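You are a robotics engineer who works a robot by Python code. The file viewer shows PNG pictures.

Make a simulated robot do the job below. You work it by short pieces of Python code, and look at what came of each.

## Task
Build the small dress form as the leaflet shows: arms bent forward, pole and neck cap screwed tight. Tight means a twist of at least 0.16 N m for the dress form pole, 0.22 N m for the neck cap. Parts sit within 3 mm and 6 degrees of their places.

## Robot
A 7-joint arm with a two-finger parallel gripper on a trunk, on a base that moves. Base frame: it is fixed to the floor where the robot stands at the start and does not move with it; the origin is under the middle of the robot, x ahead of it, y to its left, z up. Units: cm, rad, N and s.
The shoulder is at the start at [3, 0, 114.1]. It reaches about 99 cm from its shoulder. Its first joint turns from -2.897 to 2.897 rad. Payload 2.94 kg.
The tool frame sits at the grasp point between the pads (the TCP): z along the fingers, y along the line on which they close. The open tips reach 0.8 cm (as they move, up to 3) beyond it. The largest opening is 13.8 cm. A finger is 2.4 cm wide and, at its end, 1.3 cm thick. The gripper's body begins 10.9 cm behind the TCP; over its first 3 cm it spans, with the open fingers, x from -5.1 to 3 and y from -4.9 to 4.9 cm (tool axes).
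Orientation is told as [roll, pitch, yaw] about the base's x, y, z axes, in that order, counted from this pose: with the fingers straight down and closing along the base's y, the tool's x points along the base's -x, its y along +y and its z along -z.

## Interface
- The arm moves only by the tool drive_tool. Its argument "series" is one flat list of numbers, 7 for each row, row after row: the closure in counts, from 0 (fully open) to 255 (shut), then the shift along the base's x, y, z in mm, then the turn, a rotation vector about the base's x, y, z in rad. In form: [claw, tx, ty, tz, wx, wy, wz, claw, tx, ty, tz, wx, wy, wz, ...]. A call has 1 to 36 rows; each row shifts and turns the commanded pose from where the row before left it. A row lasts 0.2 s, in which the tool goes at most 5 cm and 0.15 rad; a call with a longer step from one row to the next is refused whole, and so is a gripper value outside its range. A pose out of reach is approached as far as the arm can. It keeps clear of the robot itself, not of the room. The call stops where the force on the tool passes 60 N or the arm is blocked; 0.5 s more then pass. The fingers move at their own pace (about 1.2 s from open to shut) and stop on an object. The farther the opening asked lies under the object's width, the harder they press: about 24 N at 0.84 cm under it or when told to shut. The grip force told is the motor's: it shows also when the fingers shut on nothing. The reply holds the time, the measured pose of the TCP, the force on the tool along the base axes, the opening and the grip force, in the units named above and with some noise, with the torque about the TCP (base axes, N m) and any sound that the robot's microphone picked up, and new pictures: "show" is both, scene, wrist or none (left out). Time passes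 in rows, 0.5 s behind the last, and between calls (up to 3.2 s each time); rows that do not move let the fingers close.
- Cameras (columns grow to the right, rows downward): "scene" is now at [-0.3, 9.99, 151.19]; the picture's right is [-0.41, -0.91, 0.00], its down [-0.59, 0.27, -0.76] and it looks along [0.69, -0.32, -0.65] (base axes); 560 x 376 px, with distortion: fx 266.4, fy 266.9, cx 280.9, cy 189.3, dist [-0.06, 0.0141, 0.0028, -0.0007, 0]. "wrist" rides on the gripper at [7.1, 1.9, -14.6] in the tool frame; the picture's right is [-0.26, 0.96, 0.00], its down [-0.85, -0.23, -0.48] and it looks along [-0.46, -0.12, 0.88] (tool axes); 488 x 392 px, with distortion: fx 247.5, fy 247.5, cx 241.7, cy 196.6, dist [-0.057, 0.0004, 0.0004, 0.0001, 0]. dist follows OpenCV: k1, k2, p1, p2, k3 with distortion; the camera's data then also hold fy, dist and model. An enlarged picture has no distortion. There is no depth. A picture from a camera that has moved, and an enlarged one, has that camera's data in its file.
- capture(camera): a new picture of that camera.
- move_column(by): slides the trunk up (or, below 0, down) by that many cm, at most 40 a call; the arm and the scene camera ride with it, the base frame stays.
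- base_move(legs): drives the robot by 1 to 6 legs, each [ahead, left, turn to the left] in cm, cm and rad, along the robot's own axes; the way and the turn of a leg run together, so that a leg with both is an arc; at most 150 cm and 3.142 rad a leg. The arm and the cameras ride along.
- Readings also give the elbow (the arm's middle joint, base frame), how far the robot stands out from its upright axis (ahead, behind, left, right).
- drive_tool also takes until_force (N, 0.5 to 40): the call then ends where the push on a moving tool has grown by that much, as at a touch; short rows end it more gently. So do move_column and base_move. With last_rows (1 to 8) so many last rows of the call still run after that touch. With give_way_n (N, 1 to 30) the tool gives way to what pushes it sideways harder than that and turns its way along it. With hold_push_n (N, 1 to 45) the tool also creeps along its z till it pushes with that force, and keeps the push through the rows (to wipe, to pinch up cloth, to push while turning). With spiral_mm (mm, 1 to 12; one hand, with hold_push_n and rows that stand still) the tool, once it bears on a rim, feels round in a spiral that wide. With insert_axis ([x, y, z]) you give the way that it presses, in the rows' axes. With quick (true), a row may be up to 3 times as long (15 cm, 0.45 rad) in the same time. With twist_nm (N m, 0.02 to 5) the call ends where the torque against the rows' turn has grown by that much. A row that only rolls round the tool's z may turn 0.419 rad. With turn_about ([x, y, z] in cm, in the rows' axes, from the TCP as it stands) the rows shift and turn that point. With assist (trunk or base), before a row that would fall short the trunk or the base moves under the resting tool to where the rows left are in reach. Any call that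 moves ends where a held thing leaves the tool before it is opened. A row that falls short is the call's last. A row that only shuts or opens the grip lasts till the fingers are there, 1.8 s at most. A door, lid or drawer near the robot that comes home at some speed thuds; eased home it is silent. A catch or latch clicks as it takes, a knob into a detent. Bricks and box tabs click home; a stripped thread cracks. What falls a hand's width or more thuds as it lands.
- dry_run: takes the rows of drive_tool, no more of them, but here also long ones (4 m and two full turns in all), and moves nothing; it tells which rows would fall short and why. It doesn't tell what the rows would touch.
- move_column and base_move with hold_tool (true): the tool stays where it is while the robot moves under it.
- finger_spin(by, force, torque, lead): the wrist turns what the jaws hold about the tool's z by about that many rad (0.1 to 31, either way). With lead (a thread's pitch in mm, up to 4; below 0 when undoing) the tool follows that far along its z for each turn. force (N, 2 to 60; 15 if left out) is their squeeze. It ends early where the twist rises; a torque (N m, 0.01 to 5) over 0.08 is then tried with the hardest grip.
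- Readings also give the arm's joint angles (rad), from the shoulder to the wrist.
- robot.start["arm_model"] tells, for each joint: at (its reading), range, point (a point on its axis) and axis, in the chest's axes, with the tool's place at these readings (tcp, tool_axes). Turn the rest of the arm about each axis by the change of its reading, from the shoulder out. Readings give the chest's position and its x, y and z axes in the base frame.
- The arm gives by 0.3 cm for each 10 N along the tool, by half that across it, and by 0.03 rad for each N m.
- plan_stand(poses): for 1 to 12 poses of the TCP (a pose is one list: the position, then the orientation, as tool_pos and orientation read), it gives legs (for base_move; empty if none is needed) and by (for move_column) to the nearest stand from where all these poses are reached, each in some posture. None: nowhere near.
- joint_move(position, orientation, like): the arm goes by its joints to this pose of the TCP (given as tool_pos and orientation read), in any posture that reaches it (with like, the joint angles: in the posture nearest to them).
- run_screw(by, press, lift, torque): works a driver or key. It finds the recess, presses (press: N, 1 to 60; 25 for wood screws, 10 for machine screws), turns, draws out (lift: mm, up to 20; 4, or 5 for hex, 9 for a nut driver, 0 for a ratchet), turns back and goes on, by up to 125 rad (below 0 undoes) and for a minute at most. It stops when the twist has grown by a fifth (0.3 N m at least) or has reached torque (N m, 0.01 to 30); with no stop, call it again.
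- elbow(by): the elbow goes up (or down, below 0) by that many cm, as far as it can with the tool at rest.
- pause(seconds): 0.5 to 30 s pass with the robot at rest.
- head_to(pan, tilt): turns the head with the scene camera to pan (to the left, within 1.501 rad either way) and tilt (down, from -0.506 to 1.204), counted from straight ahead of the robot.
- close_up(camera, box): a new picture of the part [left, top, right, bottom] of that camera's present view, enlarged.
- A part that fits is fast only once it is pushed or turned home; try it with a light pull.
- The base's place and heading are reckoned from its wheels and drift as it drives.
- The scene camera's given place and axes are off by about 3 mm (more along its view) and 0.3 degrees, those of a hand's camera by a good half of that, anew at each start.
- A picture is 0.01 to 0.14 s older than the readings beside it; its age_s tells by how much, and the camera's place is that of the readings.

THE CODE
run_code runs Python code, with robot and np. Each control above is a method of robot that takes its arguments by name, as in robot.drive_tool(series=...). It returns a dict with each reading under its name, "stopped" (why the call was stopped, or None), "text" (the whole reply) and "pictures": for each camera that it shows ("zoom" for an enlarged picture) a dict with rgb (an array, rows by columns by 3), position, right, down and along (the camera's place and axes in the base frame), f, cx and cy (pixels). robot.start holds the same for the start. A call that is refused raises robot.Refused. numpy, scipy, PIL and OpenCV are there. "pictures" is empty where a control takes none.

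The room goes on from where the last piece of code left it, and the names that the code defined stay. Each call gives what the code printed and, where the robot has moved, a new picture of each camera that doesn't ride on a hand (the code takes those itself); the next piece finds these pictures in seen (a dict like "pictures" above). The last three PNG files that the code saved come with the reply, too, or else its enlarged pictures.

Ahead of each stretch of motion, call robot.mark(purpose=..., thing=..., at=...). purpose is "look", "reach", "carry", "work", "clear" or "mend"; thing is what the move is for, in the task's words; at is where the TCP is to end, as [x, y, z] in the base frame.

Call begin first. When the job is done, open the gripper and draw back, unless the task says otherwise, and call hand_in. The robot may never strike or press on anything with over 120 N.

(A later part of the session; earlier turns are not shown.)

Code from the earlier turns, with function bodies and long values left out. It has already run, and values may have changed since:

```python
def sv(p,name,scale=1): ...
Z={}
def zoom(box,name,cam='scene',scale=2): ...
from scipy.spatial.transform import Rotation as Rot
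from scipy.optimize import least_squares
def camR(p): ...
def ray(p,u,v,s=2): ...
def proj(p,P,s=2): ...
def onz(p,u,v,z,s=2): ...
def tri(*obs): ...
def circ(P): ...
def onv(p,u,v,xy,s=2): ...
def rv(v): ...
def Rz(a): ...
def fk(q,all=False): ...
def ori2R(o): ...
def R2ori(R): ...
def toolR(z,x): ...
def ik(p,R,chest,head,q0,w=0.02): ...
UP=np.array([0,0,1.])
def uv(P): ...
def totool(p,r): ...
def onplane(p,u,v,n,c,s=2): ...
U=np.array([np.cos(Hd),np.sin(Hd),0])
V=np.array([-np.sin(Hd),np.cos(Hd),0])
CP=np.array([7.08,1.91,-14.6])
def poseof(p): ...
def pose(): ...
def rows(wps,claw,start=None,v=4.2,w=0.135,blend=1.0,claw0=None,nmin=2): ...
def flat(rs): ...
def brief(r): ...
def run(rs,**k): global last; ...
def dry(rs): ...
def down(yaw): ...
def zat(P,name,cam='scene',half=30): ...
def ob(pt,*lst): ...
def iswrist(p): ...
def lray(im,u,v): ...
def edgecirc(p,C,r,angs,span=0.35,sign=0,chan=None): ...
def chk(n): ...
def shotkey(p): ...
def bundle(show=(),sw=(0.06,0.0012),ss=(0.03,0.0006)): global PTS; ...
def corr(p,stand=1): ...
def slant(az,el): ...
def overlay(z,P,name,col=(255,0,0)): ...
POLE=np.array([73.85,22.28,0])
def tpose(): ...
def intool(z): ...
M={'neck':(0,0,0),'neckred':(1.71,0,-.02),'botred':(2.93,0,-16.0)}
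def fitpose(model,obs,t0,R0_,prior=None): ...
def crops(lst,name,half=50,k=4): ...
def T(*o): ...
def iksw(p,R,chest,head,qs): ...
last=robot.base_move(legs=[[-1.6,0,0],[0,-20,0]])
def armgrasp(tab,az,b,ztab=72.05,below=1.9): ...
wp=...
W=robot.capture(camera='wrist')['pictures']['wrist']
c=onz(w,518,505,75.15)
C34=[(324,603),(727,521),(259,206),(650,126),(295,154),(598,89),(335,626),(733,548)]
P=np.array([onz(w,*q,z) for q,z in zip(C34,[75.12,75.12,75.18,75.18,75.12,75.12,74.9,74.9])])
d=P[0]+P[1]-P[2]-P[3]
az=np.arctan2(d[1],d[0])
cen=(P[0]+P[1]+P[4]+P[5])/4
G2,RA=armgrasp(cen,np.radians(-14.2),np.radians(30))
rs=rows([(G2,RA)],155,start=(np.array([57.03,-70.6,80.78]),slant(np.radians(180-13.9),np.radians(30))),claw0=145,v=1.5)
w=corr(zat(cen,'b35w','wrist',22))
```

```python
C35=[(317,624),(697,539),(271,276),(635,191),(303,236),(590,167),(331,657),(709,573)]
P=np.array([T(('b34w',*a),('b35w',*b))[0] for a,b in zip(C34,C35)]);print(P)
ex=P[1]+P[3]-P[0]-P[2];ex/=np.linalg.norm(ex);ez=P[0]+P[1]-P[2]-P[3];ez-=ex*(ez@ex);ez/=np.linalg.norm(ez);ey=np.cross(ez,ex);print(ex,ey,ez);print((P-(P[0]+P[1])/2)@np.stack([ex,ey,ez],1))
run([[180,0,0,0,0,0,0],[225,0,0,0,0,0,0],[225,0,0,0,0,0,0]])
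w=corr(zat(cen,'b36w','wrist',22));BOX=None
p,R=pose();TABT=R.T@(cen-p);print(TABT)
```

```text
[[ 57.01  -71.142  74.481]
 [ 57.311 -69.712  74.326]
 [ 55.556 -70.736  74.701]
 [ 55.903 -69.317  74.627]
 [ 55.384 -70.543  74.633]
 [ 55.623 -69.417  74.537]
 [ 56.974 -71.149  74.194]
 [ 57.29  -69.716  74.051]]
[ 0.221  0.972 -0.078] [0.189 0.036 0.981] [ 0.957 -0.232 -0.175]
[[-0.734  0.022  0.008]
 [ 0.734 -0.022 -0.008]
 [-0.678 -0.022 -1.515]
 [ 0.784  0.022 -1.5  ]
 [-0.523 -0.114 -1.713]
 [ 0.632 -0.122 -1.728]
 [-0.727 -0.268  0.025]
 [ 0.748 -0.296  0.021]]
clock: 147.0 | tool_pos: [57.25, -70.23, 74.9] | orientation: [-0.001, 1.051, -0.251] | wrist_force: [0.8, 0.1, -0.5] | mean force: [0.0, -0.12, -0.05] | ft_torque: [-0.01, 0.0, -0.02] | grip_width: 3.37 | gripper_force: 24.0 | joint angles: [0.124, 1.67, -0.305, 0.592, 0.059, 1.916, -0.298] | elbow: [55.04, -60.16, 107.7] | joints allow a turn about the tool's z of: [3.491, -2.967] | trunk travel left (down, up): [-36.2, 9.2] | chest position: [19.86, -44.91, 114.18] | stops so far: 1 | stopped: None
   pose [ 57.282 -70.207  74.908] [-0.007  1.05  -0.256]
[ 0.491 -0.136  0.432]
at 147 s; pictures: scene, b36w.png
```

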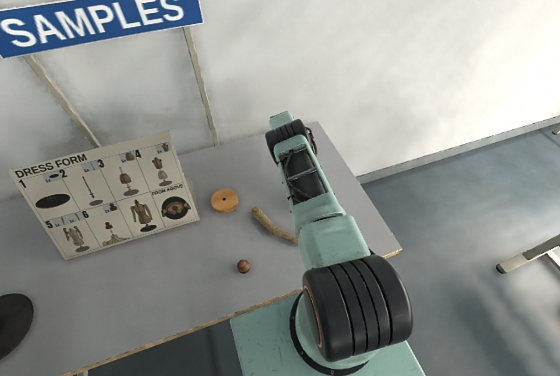

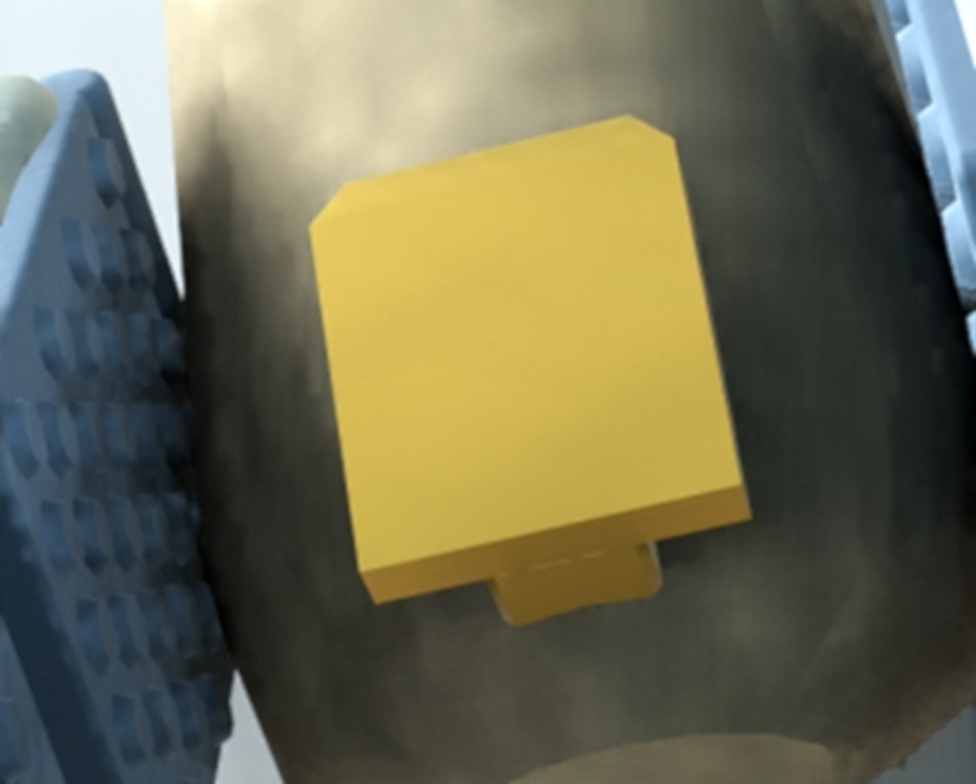

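```python
p,R=pose()
P1=U*56+V*-3+UP*110
rs=rows([(p+UP*7,RA),(U*69+V*-42+UP*97,slant(np.radians(175),np.radians(50))),(P1,down(0.65))],225);d=dry(rs)
robot.mark(purpose='carry',thing='right arm of the dress form',at=[71.5,27.6,103.8])
if 'every row is in reach' in d:
    run(rs)
    p,R=pose();w=corr(zat(p+R@TABT,'b37w','wrist',22));sv(robot.capture(camera='wrist')['pictures']['wrist'],'w.png',2)
    if not last['stopped'] and last['grip_width']>2.8:
        last=robot.base_move(legs=[[0,26,0]]);brief(last);print(uv(last['chest position']),last['robot x, y, heading'])
        r=robot.head_to(pan=0.75,tilt=0.8)
        p,R=pose();s=corr(zat(p+R@TABT-UP*4,'a38s','scene',55))
```

```text
19 every row is in reach
clock: 151.3 | tool_pos: [53.2, -17.83, 110.07] | orientation: [0.003, -0.001, 0.655] | wrist_force: [1.2, -0.1, 0.2] | ft_torque: [0.02, -0.01, 0.0] | grip_width: 3.37 | gripper_force: 23.7 | joint angles: [-0.869, 0.136, 0.155, 1.883, -0.023, 1.121, 0.106] | elbow: [29.18, -40.54, 149.49] | joints allow a turn about the tool's z of: [2.967, -3.142] | trunk travel left (down, up): [-36.2, 9.2] | chest position: [19.88, -44.91, 114.17] | stops so far: 1 | stopped: None
   pose [ 53.241 -17.755 110.075] [ 0.001 -0.004  0.652]
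clock: 154.2 | tool_pos: [60.23, 6.82, 110.17] | orientation: [0.002, -0.004, 0.656] | wrist_force: [0.0, -0.5, -0.8] | ft_torque: [0.05, -0.02, 0.01] | grip_width: 3.37 | gripper_force: 23.6 | joint angles: [-0.867, 0.136, 0.154, 1.885, -0.021, 1.121, 0.105] | elbow: [36.39, -16.05, 149.31] | trunk travel left (down, up): [-36.2, 9.2] | chest position: [26.72, -20.15, 114.13] | stops so far: 1 | stopped: None
[ 31.102 -12.355] [26.65, -19.79, -0.269]
at 157 s; pictures: scene, b37w.png, w.png, a38s.png
```

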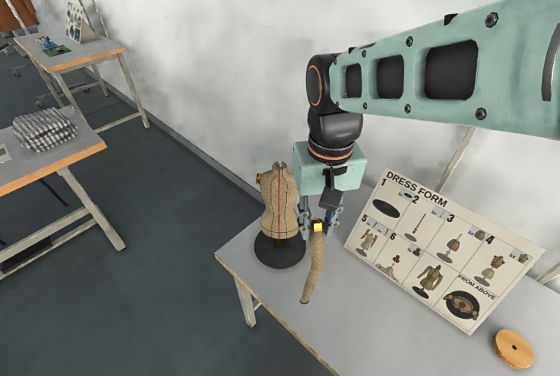

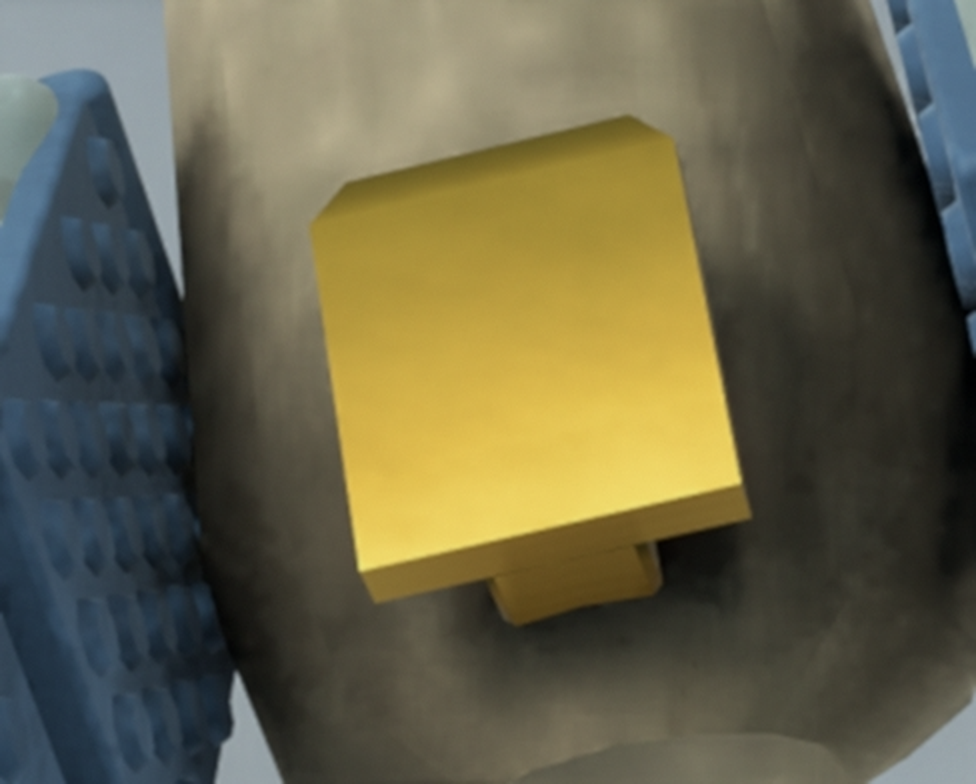

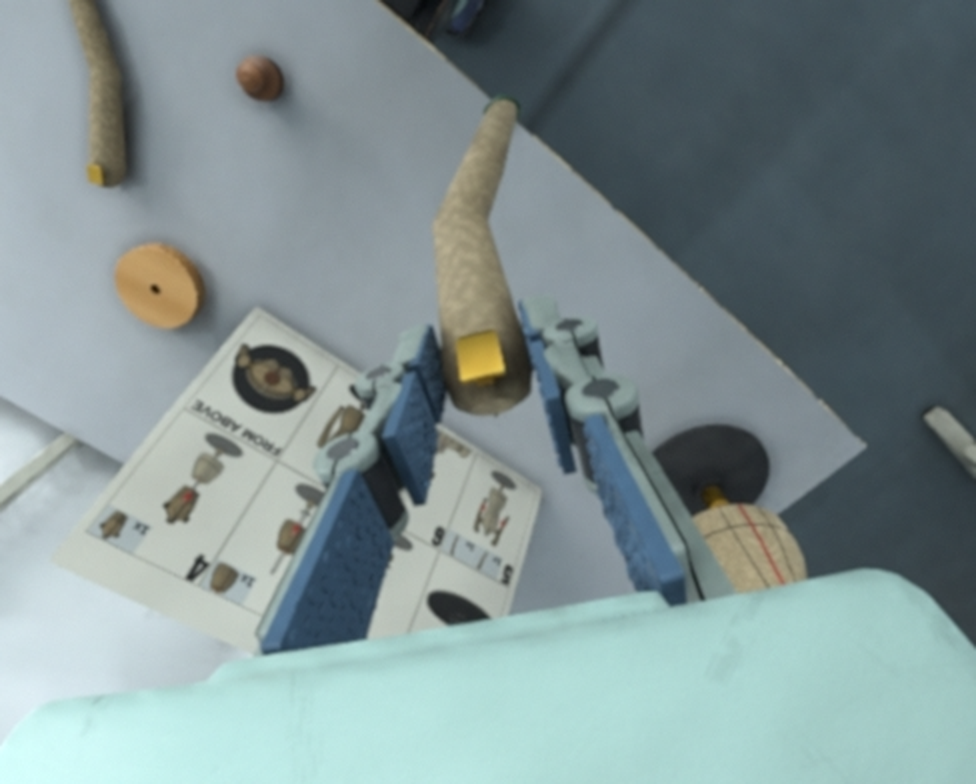

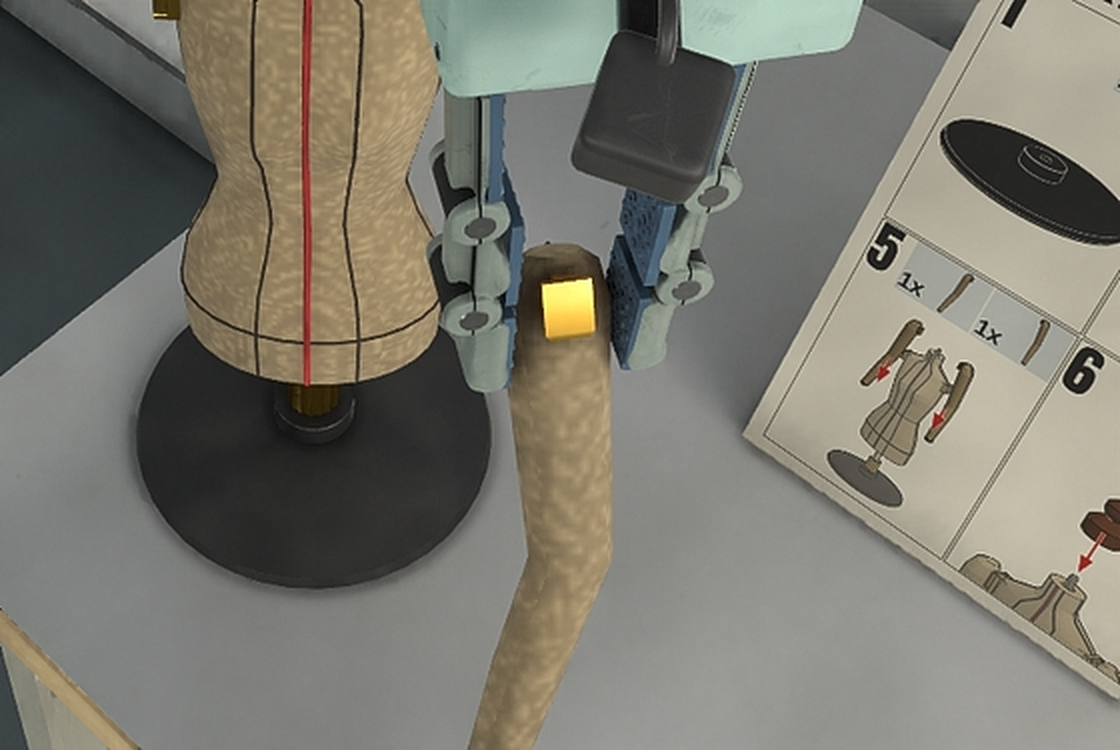

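```python
s=corr(zat(p+R@TABT,'b38s','scene',10));s2=corr(zat([73.8,22.3,100],'t38s','scene',32));w2=corr(zat([73.8,22.3,100],'t38w','wrist',70))
```

```text
at 157 s; pictures: b38s.png, t38s.png, t38w.png
```

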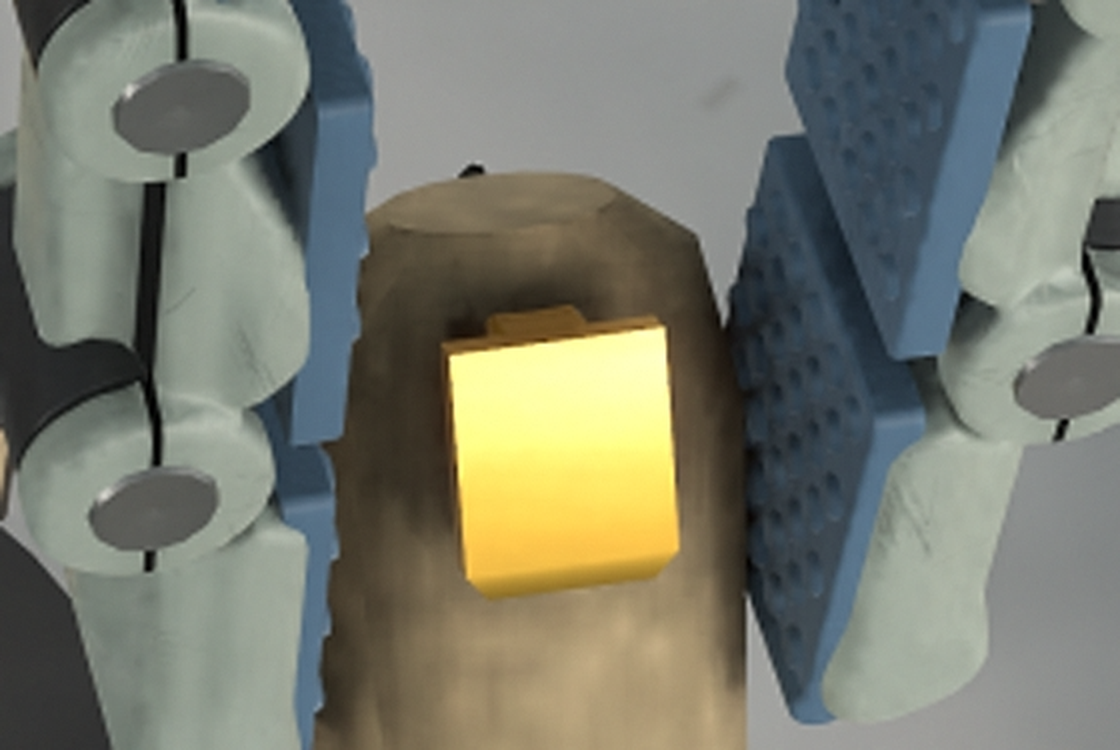

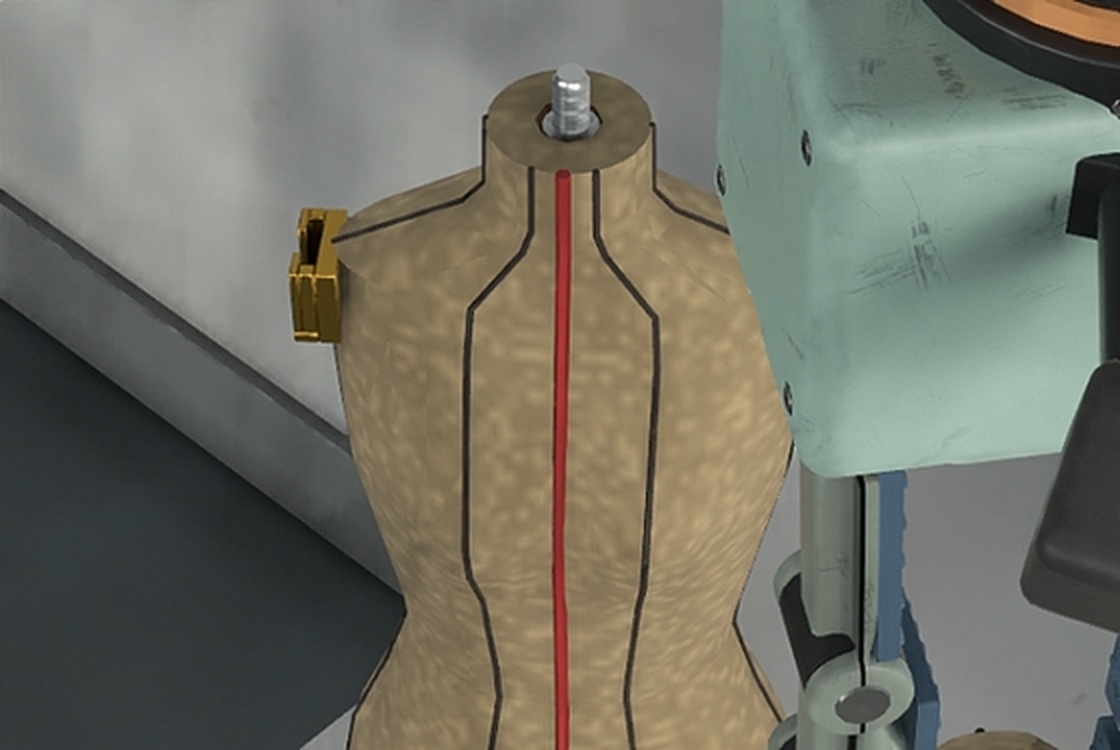

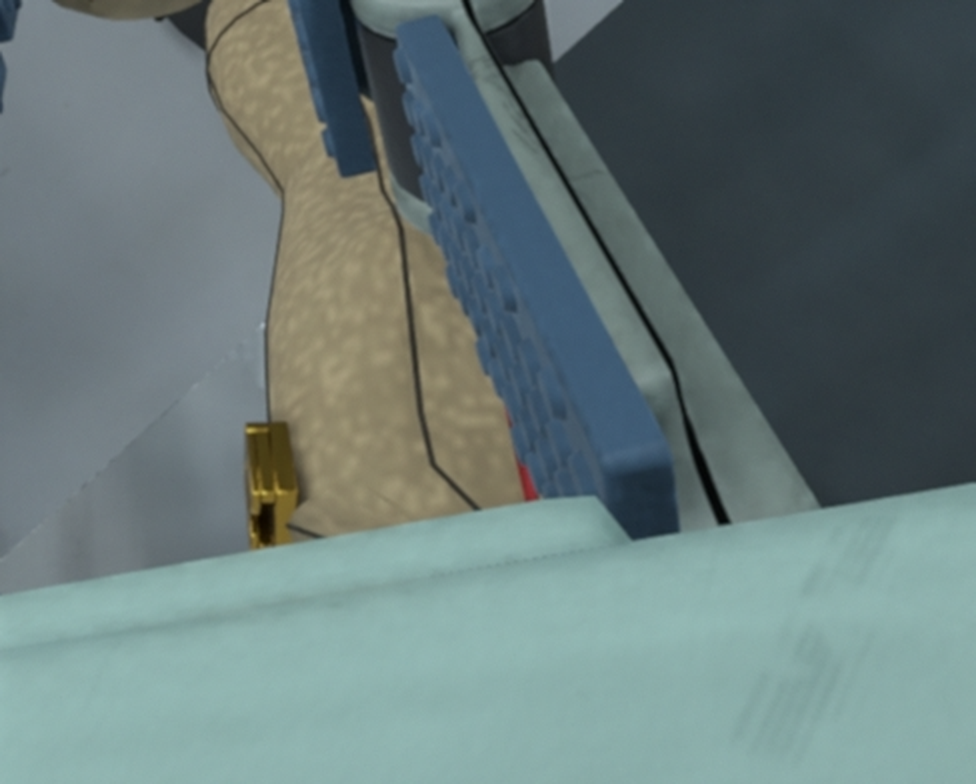

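```python
upr=lambda t,R:np.r_[(t[2]-107.88)/0.03,R[:2,2]/0.003]
tT,RT=fitpose(M,[('Rseam',s2,334,240),('Lneck',s2,653,125),('Rneck',s2,486,117),('neckred',s2,563,174),('Rof',s2,290,273),('Rob',s2,301,209),('Rib',s2,346,211),('Rbot',s2,405,611),('Lbot',s2,735,621),('Rbotf',s2,499,697),('Lbotf',s2,627,700),('Lseam',w2,288,526),('Lbot',w2,282,195),('Lof',w2,248,496)],POLE+UP*107.8,Rz(np.radians(204)),upr)
print(tT,RT[:,2],np.degrees(np.arctan2(RT[1,0],RT[0,0]))%360)
C36=[(359,571),(740,485),(310,225),(676,140),(343,183),(630,115),(375,604),(751,519)]
C38=[(665,326),(449,356),(679,552),(466,581),(659,577),(489,599),(657,317),(443,344)]
def tabm(L1,L2,c,t,wt,wd=0.70): return np.array([(-wd,0,0),(wd,0,0),(-wd,0,-L1),(wd,0,-L1),(-wt,-c,-L2),(wt,-c,-L2),(-wd,-t,0),(wd,-t,0)])
def trays(z,C): return [ray(z,*q) for q in C]
R34=ori2R([-0.003,1.05,-0.246]);R35=ori2R([-0.0015,1.05,-0.2525]);p38,R38=pose()
Rt0=np.stack([[0,1,0],[np.cos(.565),0,-np.sin(.565)],[-np.sin(.565),0,-np.cos(.565)]],1);print(np.linalg.det(Rt0))
r34,r35,r36,r38=trays(intool(Z['b34w']),C34),trays(intool(Z['b35w']),C35),trays(intool(Z['b37w']),C36),trays(s,C38)
def f(x):
    m=tabm(*x[:5]);Ra=rv(x[5:8])@Rt0;Rb=rv(x[8:11])@Ra;o=[]
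    for rr,R_,t_,sg in ((r34,R34.T@R35@Ra,x[11:14],.005),(r35,Ra,x[14:17],.005),(r36,Rb,x[17:20],.005),(r38,R38@Rb,x[20:23],.012)):
        o+=[np.cross(t_+R_@mm-oo,d)/sg for mm,(oo,d) in zip(m,rr)]
    return np.r_[np.concatenate(o),x[8:11]/0.01]
so=least_squares(f,np.r_[1.52,1.72,.06,.23,.55,np.zeros(6),-5,0,3,0,0,0,0,0,0,p38]);x=so.x;sd=np.sqrt(np.diag(np.linalg.inv(so.jac.T@so.jac)))
print(2*so.cost,x[:5],x[5:11],sd[:11]);print(x[11:14],x[14:17],x[17:20],sd[17:20],R38.T@(x[20:23]-p38),sd[20:23])
print(np.array([57.03,-70.6,80.78])+R34@x[11:14],np.array([57.3,-70.3,74.9])+R35@x[14:17])
TABM=tabm(*x[:5]);Rtab=rv(x[8:11])@rv(x[5:8])@Rt0;ttab=x[17:20];print(Rtab,np.degrees(np.arctan2(-Rtab[0,2],-Rtab[2,2])))
```

```text
res mm [0.58  1.312 0.697 0.562 0.79  0.24  0.247 1.398 0.882 0.604 0.228 0.518 1.905 1.263]
[ 74.24   22.375 107.904] [ 0.002 -0.     1.   ] 204.76128781136057
1.0
30.328313865883565 [1.514 1.689 0.024 0.247 0.553] [ 0.006  0.018  0.022  0.009 -0.     0.002] [0.012 0.015 0.019 0.008 0.002 0.004 0.013 0.004 0.005 0.006 0.004]
[-5.084  0.333  2.357] [ 0.146  0.02  -0.56 ] [ 0.164  0.038 -0.531] [0.018 0.006 0.037] [ 0.495  0.064 -0.686] [0.145 0.038 0.197]
[ 57.579 -70.402  75.197] [ 57.705 -70.383  75.305]
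[[-0.024  0.835 -0.55 ]
 [ 1.     0.028 -0.001]
 [ 0.014 -0.55  -0.835]] 33.3969617182268
at 157 s; pictures: none, as the robot has not moved
```

```python
Rtab=rv([0,-0.007,0])@Rtab
def mount(side,dr,dz,df=0):
    Rw=RT if side=='R' else RT@Rz(np.pi);sg=-1 if side=='R' else 1
    o=tT+RT@np.array([df,sg*(5.55+dr),-3.88+dz]);R=Rw@Rtab.T;return o-R@ttab,R
def clearance(rs,side):
    p,R=pose();sg=1 if side=='R' else -1;best=[]
    arm=[(0,-1.75,-1.5,1.7),(0,-2.1,-6,1.5),(0,-2.4,-10,1.3),(1.8*sg,-2.6,-14,1.1),(3.6*sg,-2.9,-18.5,.9)]
    for r in rs:
        p=p+np.array(r[1:4])/10;R=rv(r[4:])@R;m=99
        pts=[(p+R@(ttab+Rtab@np.array(a[:3])),a[3]) for a in arm]+[(p+R@CP,3),(p+R@[3,4.9,-10.9],0),(p+R@[3,-4.9,-10.9],0),(p+R@[0,2.5,2],1.5),(p+R@[0,-2.5,2],1.5),(p+R@[0,2.5,-4],1.5),(p+R@[0,-2.5,-4],1.5)]
        for q,rad in pts:
            l=RT.T@(q-tT)
            for z,a,b in [(1.3,.4,.4),(0,1.7,1.7),(-2,1.9,2),(-3.9,2.6,6.05),(-5.8,3.2,6.05),(-8.9,4.9,5),(-12,3.4,4.6),(-16,3,4),(-19,4,5.2),(-23,5,6),(-26,5,6)]:
                t=np.linspace(0,6.28,40);m=min(m,np.linalg.norm(np.c_[a*np.cos(t),b*np.sin(t),t*0+z]-l,axis=1).min()-rad)
        best.append(round(float(m),1))
    return best
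pm,Rm=mount('R',0.6,1.69+3);print(pm,R2ori(Rm))
Rmid=rv(Rot.from_matrix(Rm@R38.T).as_rotvec()*0.7)@R38
rs=rows([(tT+RT@[14,-5,3],Rmid),(tT+RT@[5,-10,2.5],Rm),(tT+RT@[0,-8.5,1.5],Rm),(pm,Rm)],225,v=3.6);print(clearance(rs,'R'));d=dry(rs)
```

```text
[ 71.51   28.359 108.363] [ 0.001 -0.577  2.031]
[15.6, 14.8, 13.7, 12.4, 11.3, 10.4, 9.7, 9.2, 8.3, 6.8, 5.8, 5.3, 3.4, 1.8, 0.8]
15 every row is in reach
at 157 s; pictures: scene
```

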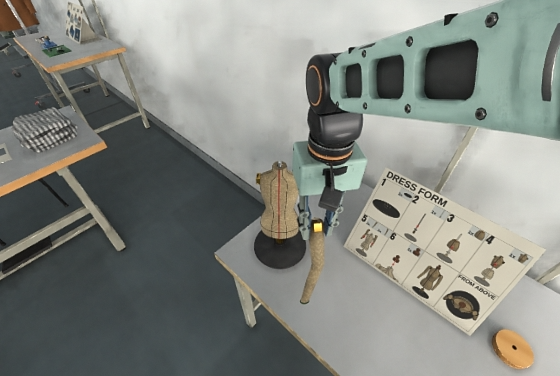

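```python
robot.mark(purpose='carry',thing='right arm of the dress form',at=[float(x) for x in mount('R',0,0)[0]])
run(rs)
s=corr(zat(tT+RT@[0,-2.5,-4],'m39s','scene',32));w=corr(zat(tT+RT@[0,-3,-1.5],'m39w','wrist',75));w3=corr(zat(tT+RT@[0,-5.7,-1.7],'n39w','wrist',36))
```

```text
clock: 160.0 | tool_pos: [71.43, 28.31, 108.38] | orientation: [0.004, -0.583, 2.031] | wrist_force: [0.6, -0.2, 0.6] | ft_torque: [0.0, -0.01, 0.01] | grip_width: 3.37 | gripper_force: 24.2 | joint angles: [-0.667, 0.749, 0.428, 1.185, 0.309, 1.129, -1.449] | elbow: [53.58, -9.22, 138.49] | joints allow a turn about the tool's z of: [4.712, -2.094] | trunk travel left (down, up): [-36.2, 9.2] | chest position: [26.74, -20.12, 114.13] | stops so far: 1 | stopped: None
   pose [ 71.518  28.258 108.277] [ 0.004 -0.582  2.03 ]
at 160 s; pictures: scene, m39s.png, m39w.png, n39w.png
```

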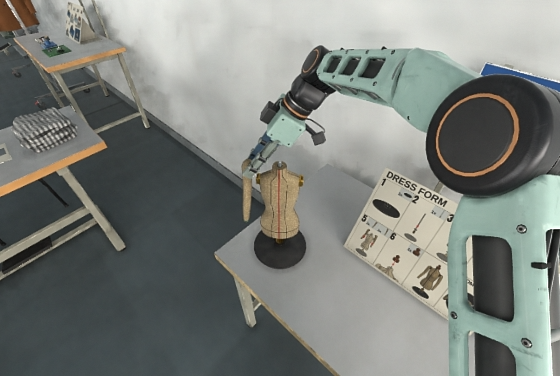

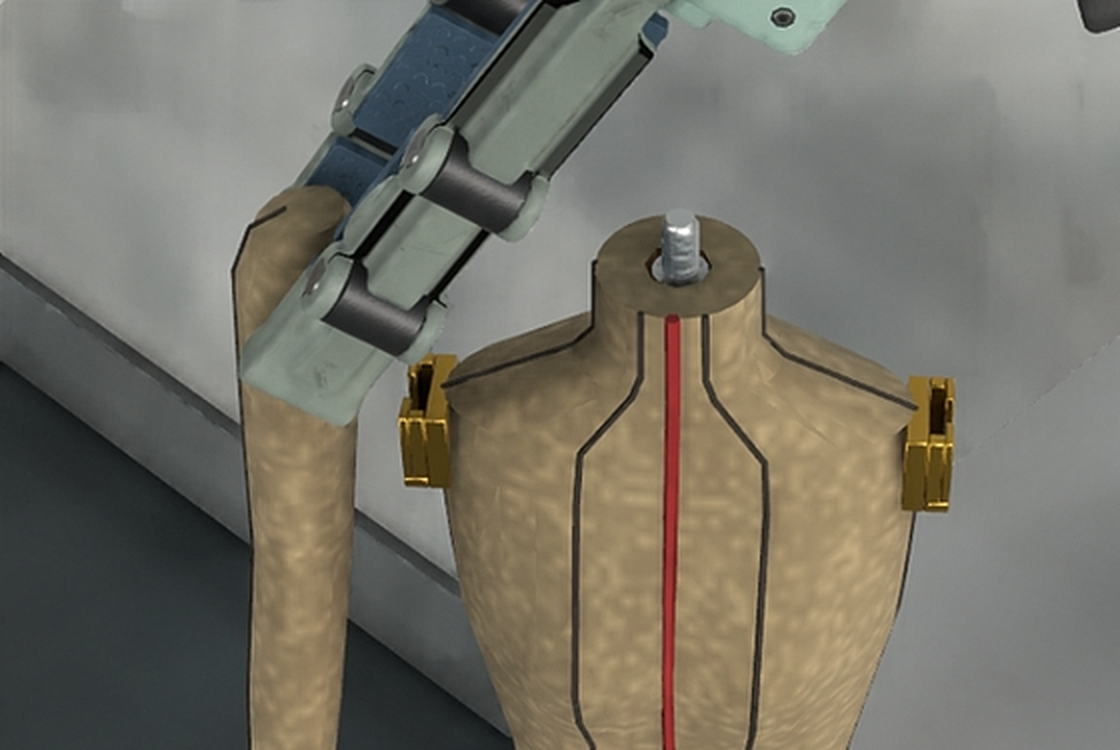

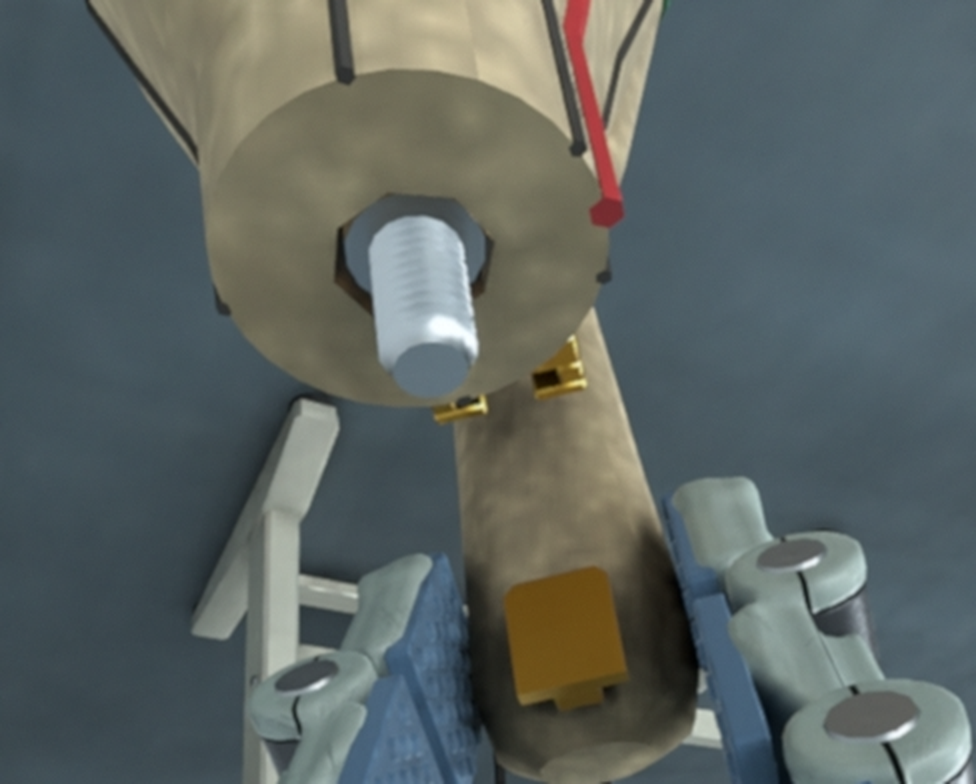

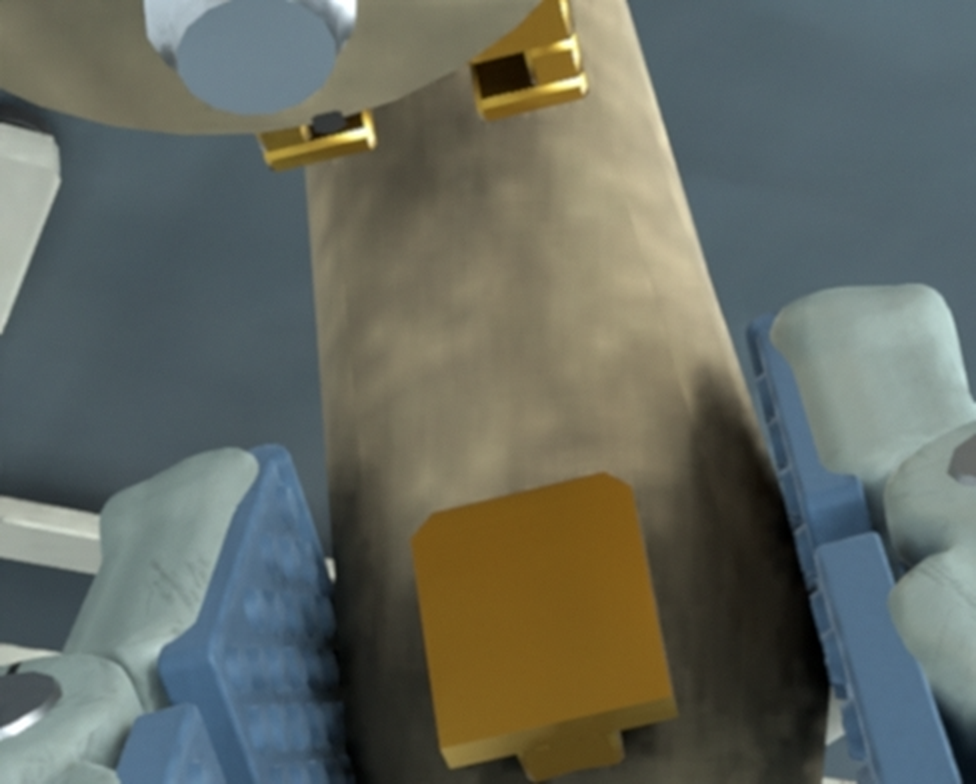

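```python
for n,q,x_ in [('Rneck',(595,262),0),('Lneck',(762,269),0),('Rseam',(444,386),0),('Lseam',(916,408),0),('Rob',(411,355),-1.08),('Rof',(399,420),1.08),('Lob',(955,378),-1.08),('Lof',(955,446),1.08),('Rif',(445,422),1.08),('Lif',(905,443),1.08),('red',(673,319),1.72),('Lfb',(948,511),1.08)]:
    P=onplane(s,*q,RT[:,0],tT@RT[:,0]+x_);print(n,RT.T@(P-tT))
wt=intool(Z['m39w']);wt3=intool(Z['n39w']);p,R=pose()
print(proj(wt3,ttab+TABM@Rtab.T))
Rl=R.T@RT
def fitrel(obs,M):
    t,Rr=fitpose(M,obs,R.T@(tT-p),Rl,lambda t,Q:Rot.from_matrix(Rl.T@Q).as_rotvec()/[0.004,0.004,0.02])
    print('rot',Rot.from_matrix(Rl.T@Rr).as_rotvec(),'torso world',p+R@t);tip=ttab+Rtab@[0,-0.123,-1.69]
    print('tab tip mid in torso frame',Rr.T@(tip-t),'tab rot',Rot.from_matrix(Rr.T@Rtab).as_rotvec());return t,Rr
M2=dict(M);M2.update(Lneck=(0,1.75,0),Rneck=(0,-1.75,0),neckred=(1.72,0,0))
fitrel([('Lneck',wt,346,78),('neckred',wt,607,212),('neck',wt,414,257),('Rneck',wt3,329,123),('Rob',wt3,271,169),('Rof',wt3,587,94)],M2)
tip=ttab+Rtab@[0,-0.123,-1.69];print('by kinematics',RT.T@(p+R@tip-tT))
W=zoom([0,0,488,392],'d','wrist')
```

```text
Rneck [-0.    -1.765 -0.086]
Lneck [-0.     1.761 -0.125]
Rseam [-0.    -5.172 -3.797]
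Lseam [-0.     5.202 -3.964]
Rob [-1.08  -6.03  -3.894]
Rof [ 1.08  -6.044 -3.85 ]
Lob [-1.08   6.068 -4.021]
Lof [ 1.08   6.05  -4.043]
Rif [ 1.08  -5.039 -3.862]
Lif [ 1.08   4.966 -4.006]
red [ 1.72  -0.023 -0.092]
Lfb [ 1.08   6.017 -6.034]
[[441.511 750.271]
 [673.762 697.727]
 [412.489 540.875]
 [634.009 488.823]
 [433.12  514.694]
 [607.105 473.661]
 [451.218 770.109]
 [680.398 718.463]]
res mm [0.141 0.127 0.349 0.092 0.172 0.109]
rot [-0.002  0.001 -0.019] torso world [ 74.267  22.403 107.762]
tab tip mid in torso frame [ 0.194 -6.167 -0.835] tab rot [-0.003 -0.004  0.02 ]
by kinematics [ 0.039 -6.185 -0.967]
at 160 s; pictures: d.png
```

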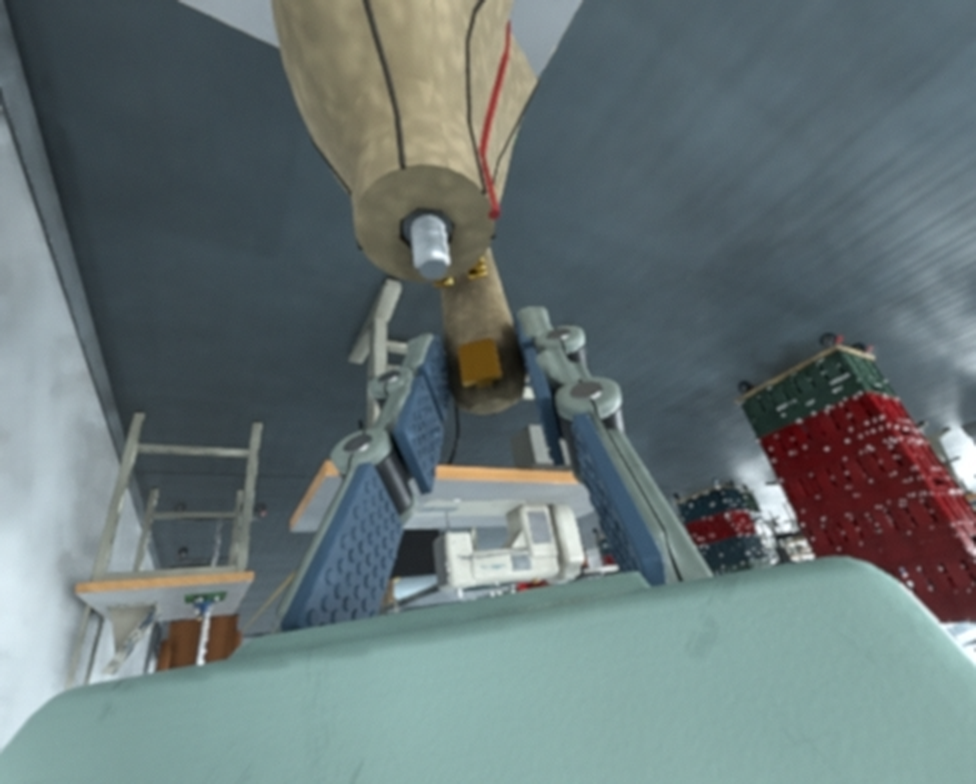

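```python
RT=Rz(np.radians(203.7));d=RT@np.array([-0.19,0.50,-2.65])*10
run([[225,*(d*[.5,.5,.3]),0,0,-0.01],[225,*(d*[.4,.4,.45]),0,0,-0.01],[225,*(d*[.1,.1,.25]),0,0,0]])
s=corr(zat(tT+RT@[0,-2.5,-4],'m40s','scene',32));w=corr(zat(tT+RT@[0,-1,-.8],'m40w','wrist',75))
```

```text
clock: 160.9 | tool_pos: [71.81, 27.88, 105.63] | orientation: [0.0, -0.581, 2.013] | wrist_force: [0.2, 0.4, 0.6] | ft_torque: [-0.01, -0.05, 0.01] | grip_width: 3.37 | gripper_force: 23.5 | joint angles: [-0.674, 0.761, 0.393, 1.232, 0.339, 1.072, -1.485] | elbow: [54.11, -9.31, 137.87] | joints allow a turn about the tool's z of: [4.712, -2.094] | trunk travel left (down, up): [-36.2, 9.2] | chest position: [26.74, -20.11, 114.12] | stops so far: 1 | stopped: None
   pose [ 71.901  27.984 105.759] [ 0.003 -0.58   2.012]
at 161 s; pictures: scene, m40s.png, m40w.png
```

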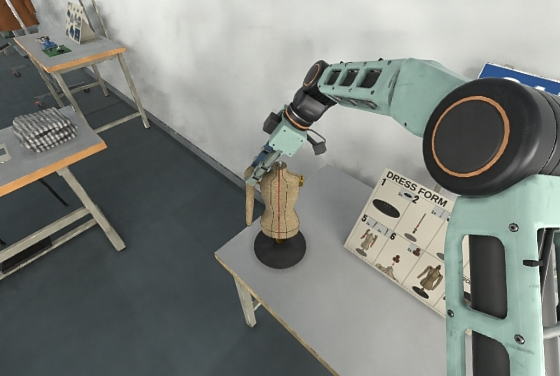

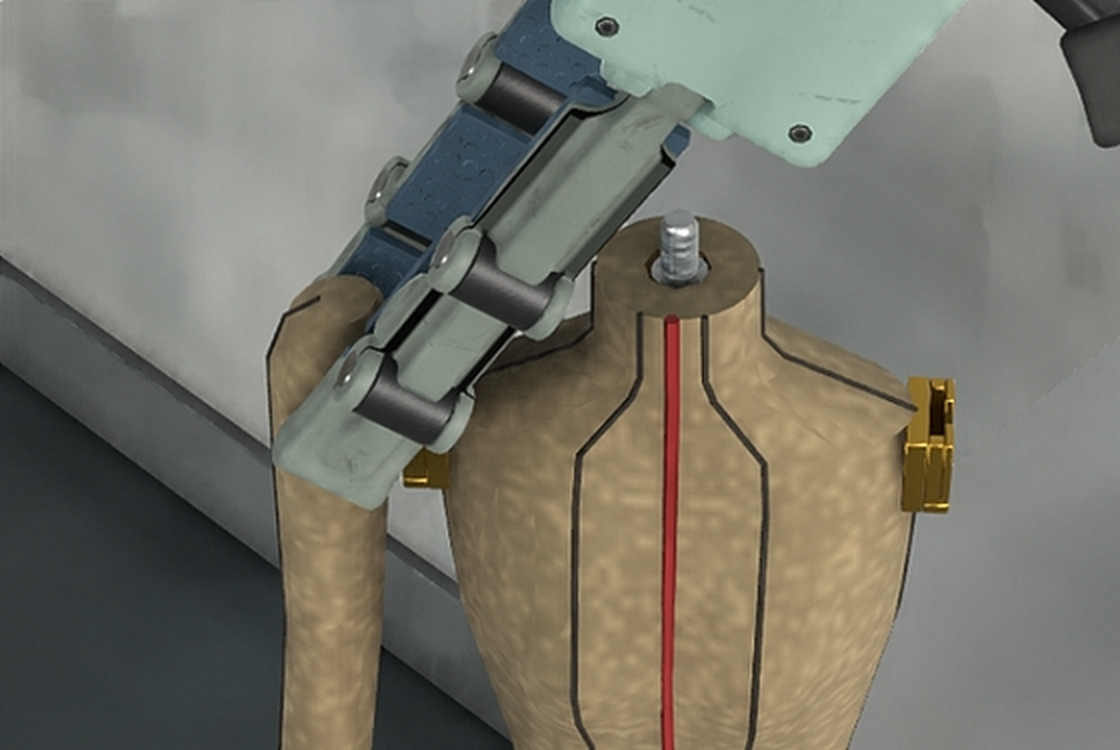

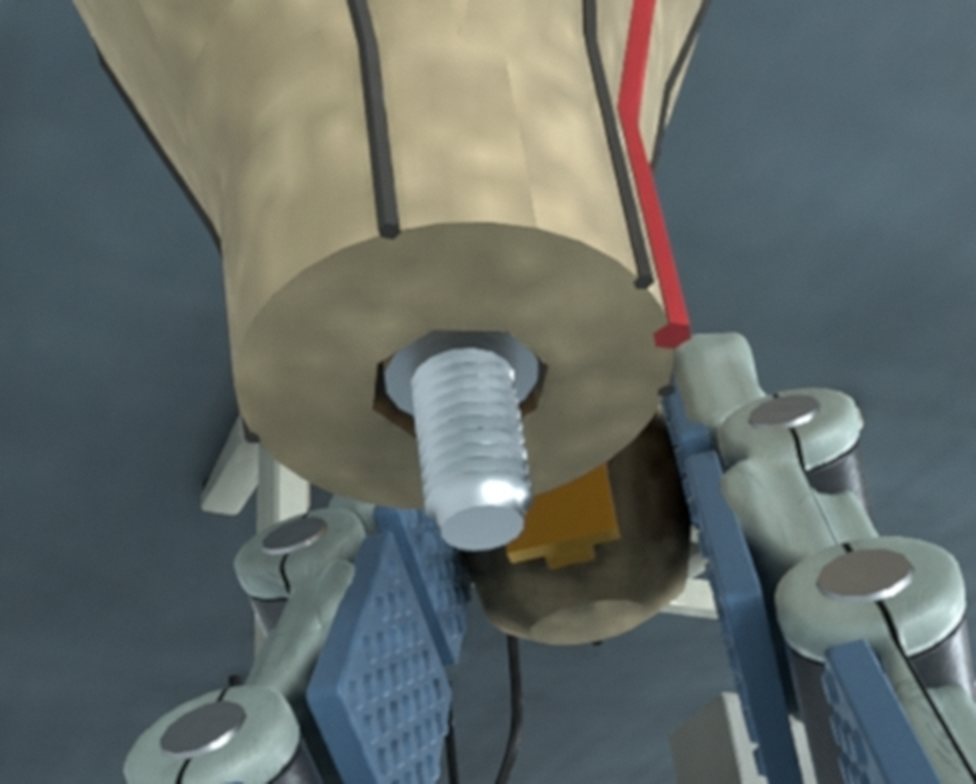

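```python
R39=ori2R([0.004,-0.5825,2.0305]);p39=np.array([71.47,28.28,108.33]);p,R=p39,R39;Rl=R.T@RT
t39,Q39=fitrel([('Lneck',wt,346,78),('neckred',wt,607,212),('neck',wt,414,257),('Rneck',wt3,329,123),('Rob',wt3,271,169),('Rof',wt3,587,94)],M2)
M3={k:Q39.T@(onplane(wt,*q,Q39[:,2],Q39[:,2]@t39+z)-t39) for k,q,z in [('Lneck',(346,78),0),('red',(607,212),0),('LF',(578,150),0),('RF',(603,277),0),('B',(223,310),0),('stud',(431,369),1.33)]};print(M3)
RTw=R39@Q39
def fitneck(z,obs,R):
    wi=intool(z);Q=R.T@RTw
    t,Q2=fitpose(M3,[(k,wi,u,v) for k,u,v in obs],t39,Q,lambda t,X:Rot.from_matrix(Q.T@X).as_rotvec()/0.001)
    return Q2.T@(ttab+Rtab@[0,-0.123,-1.69]-t)
print(fitneck(Z['m40w'],[('Lneck',389,232),('red',672,336),('LF',643,283),('RF',667,390),('B',251,438),('stud',482,526)],ori2R([0.0015,-0.5805,2.0125])))
a=onplane(corr(Z['m39s']),233,272,RT[:,0],tT@RT[:,0]+.2);b=onplane(s,268,358,RT[:,0],tT@RT[:,0]);print(RT.T@(a-tT),RT.T@(b-tT))
```

```text
res mm [0.137 0.163 0.361 0.063 0.135 0.149]
rot [-0.002  0.    -0.   ] torso world [ 74.222  22.416 107.826]
tab tip mid in torso frame [ 0.192 -6.178 -0.844] tab rot [-0.004 -0.005  0.021]
{'Lneck': array([-0.002,  1.734,  0.   ]), 'red': array([1.705, 0.008, 0.   ]), 'LF': array([1.567, 0.659, 0.   ]), 'RF': array([ 1.564, -0.663, -0.   ]), 'B': array([-1.724, -0.007,  0.   ]), 'stud': array([0.044, 0.045, 1.33 ])}
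res mm [0.038 0.113 0.034 0.117 0.033 0.023]
[-0.025 -5.723 -3.479]
[ 0.2   -9.508 -0.674] [ 0.    -9.001 -3.267]
at 161 s; pictures: none, as the robot has not moved
```

```python
d=RT@np.array([0.2,0.45,0])
run([[225,d[0],d[1],-1.0,0,0,0]]+[[225,0,0,-1.5,0,0,0]]*15,until_force=3.5)
s=corr(zat(tT+RT@[0,-2.5,-4],'m41s','scene',32));w=corr(zat(tT+RT@[0,-0,-.5],'m41w','wrist',85))
```

```text
clock: 164.7 | tool_pos: [71.89, 27.82, 103.58] | orientation: [0.002, -0.581, 2.013] | wrist_force: [0.0, -0.7, 0.1] | ft_torque: [-0.02, 0.01, 0.01] | grip_width: 3.37 | gripper_force: 23.8 | joint angles: [-0.667, 0.782, 0.396, 1.26, 0.337, 1.031, -1.506] | elbow: [54.49, -8.85, 137.41] | joints allow a turn about the tool's z of: [4.887, -2.094] | trunk travel left (down, up): [-36.1, 9.2] | chest position: [26.73, -20.11, 114.11] | stops so far: 1 | stopped in row 16: the force on the tool changed by as much as was asked; the commanded pose now lies on the row's line, as far along as the tool got | stopped: stopped in row 16: the force on the tool changed by as much as was asked; the commanded pose now lies on the row's line, as far along as the tool got
   pose [ 71.745  27.836 103.629] [ 0.004 -0.579  2.012]
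at 165 s; pictures: scene, m41s.png, m41w.png
```

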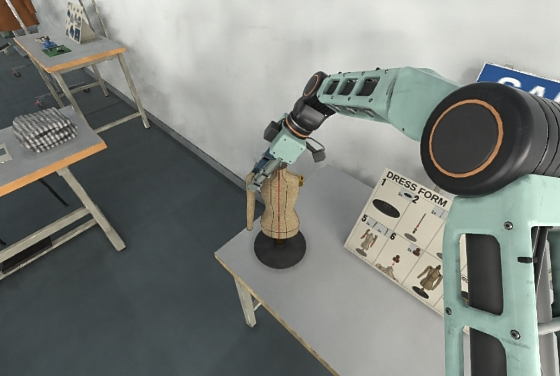

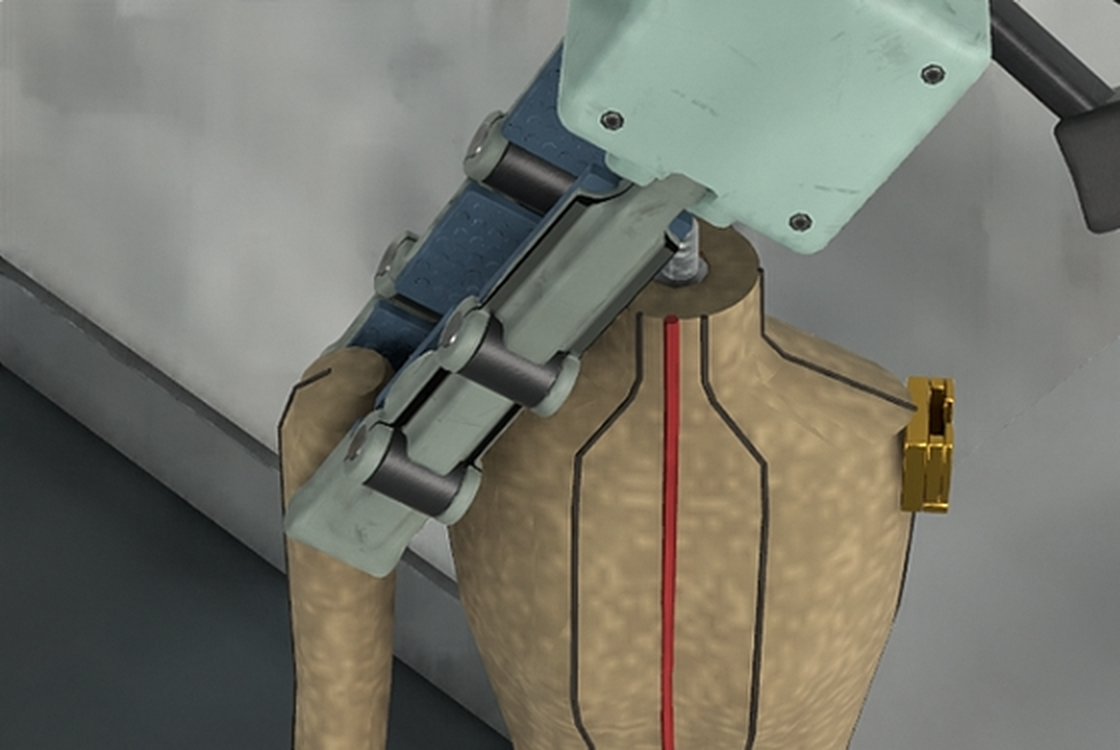

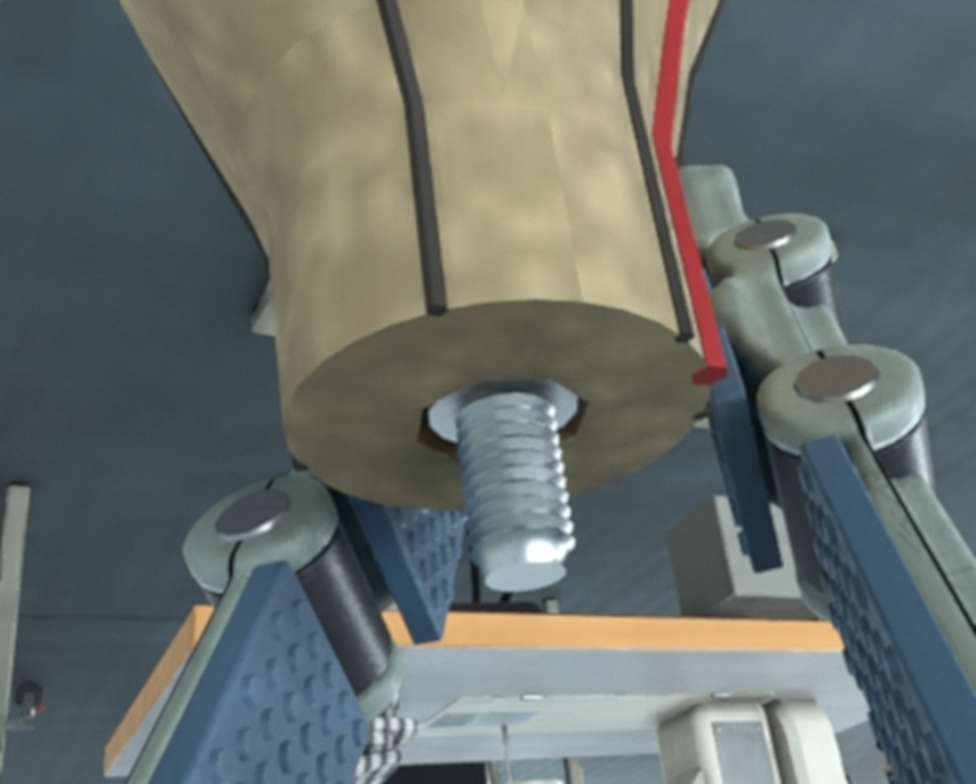

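```python
print(fitneck(Z['m41w'],[('Lneck',437,311),('red',709,375),('LF',683,338),('RF',700,414),('B',301,466),('stud',525,575)],ori2R([0.0025,-0.5805,2.0125])))
robot.mark(purpose='work',thing='right arm of the dress form',at=[71.85,27.83,103.5])
run([[225,0,0,-1.2,0,0,0]]*5,until_force=10)
```

```text
res mm [0.037 0.037 0.023 0.105 0.096 0.115]
[ 0.04  -5.607 -5.511]
clock: 166.5 | tool_pos: [71.84, 27.81, 103.55] | orientation: [0.0, -0.581, 2.013] | wrist_force: [1.4, 0.0, 1.8] | ft_torque: [0.0, -0.02, 0.0] | grip_width: 3.37 | gripper_force: 23.9 | joint angles: [-0.665, 0.78, 0.4, 1.264, 0.337, 1.028, -1.506] | elbow: [54.5, -9.09, 137.09] | joints allow a turn about the tool's z of: [4.887, -2.094] | trunk travel left (down, up): [-36.1, 9.2] | chest position: [26.72, -20.12, 114.11] | stops so far: 1 | stopped in row 5: the force on the tool changed by as much as was asked; the commanded pose now lies on the row's line, as far along as the tool got | stopped: stopped in row 5: the force on the tool changed by as much as was asked; the commanded pose now lies on the row's line, as far along as the tool got
   pose [ 71.7    27.816 103.602] [ 0.003 -0.58   2.013]
at 167 s; pictures: scene
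```

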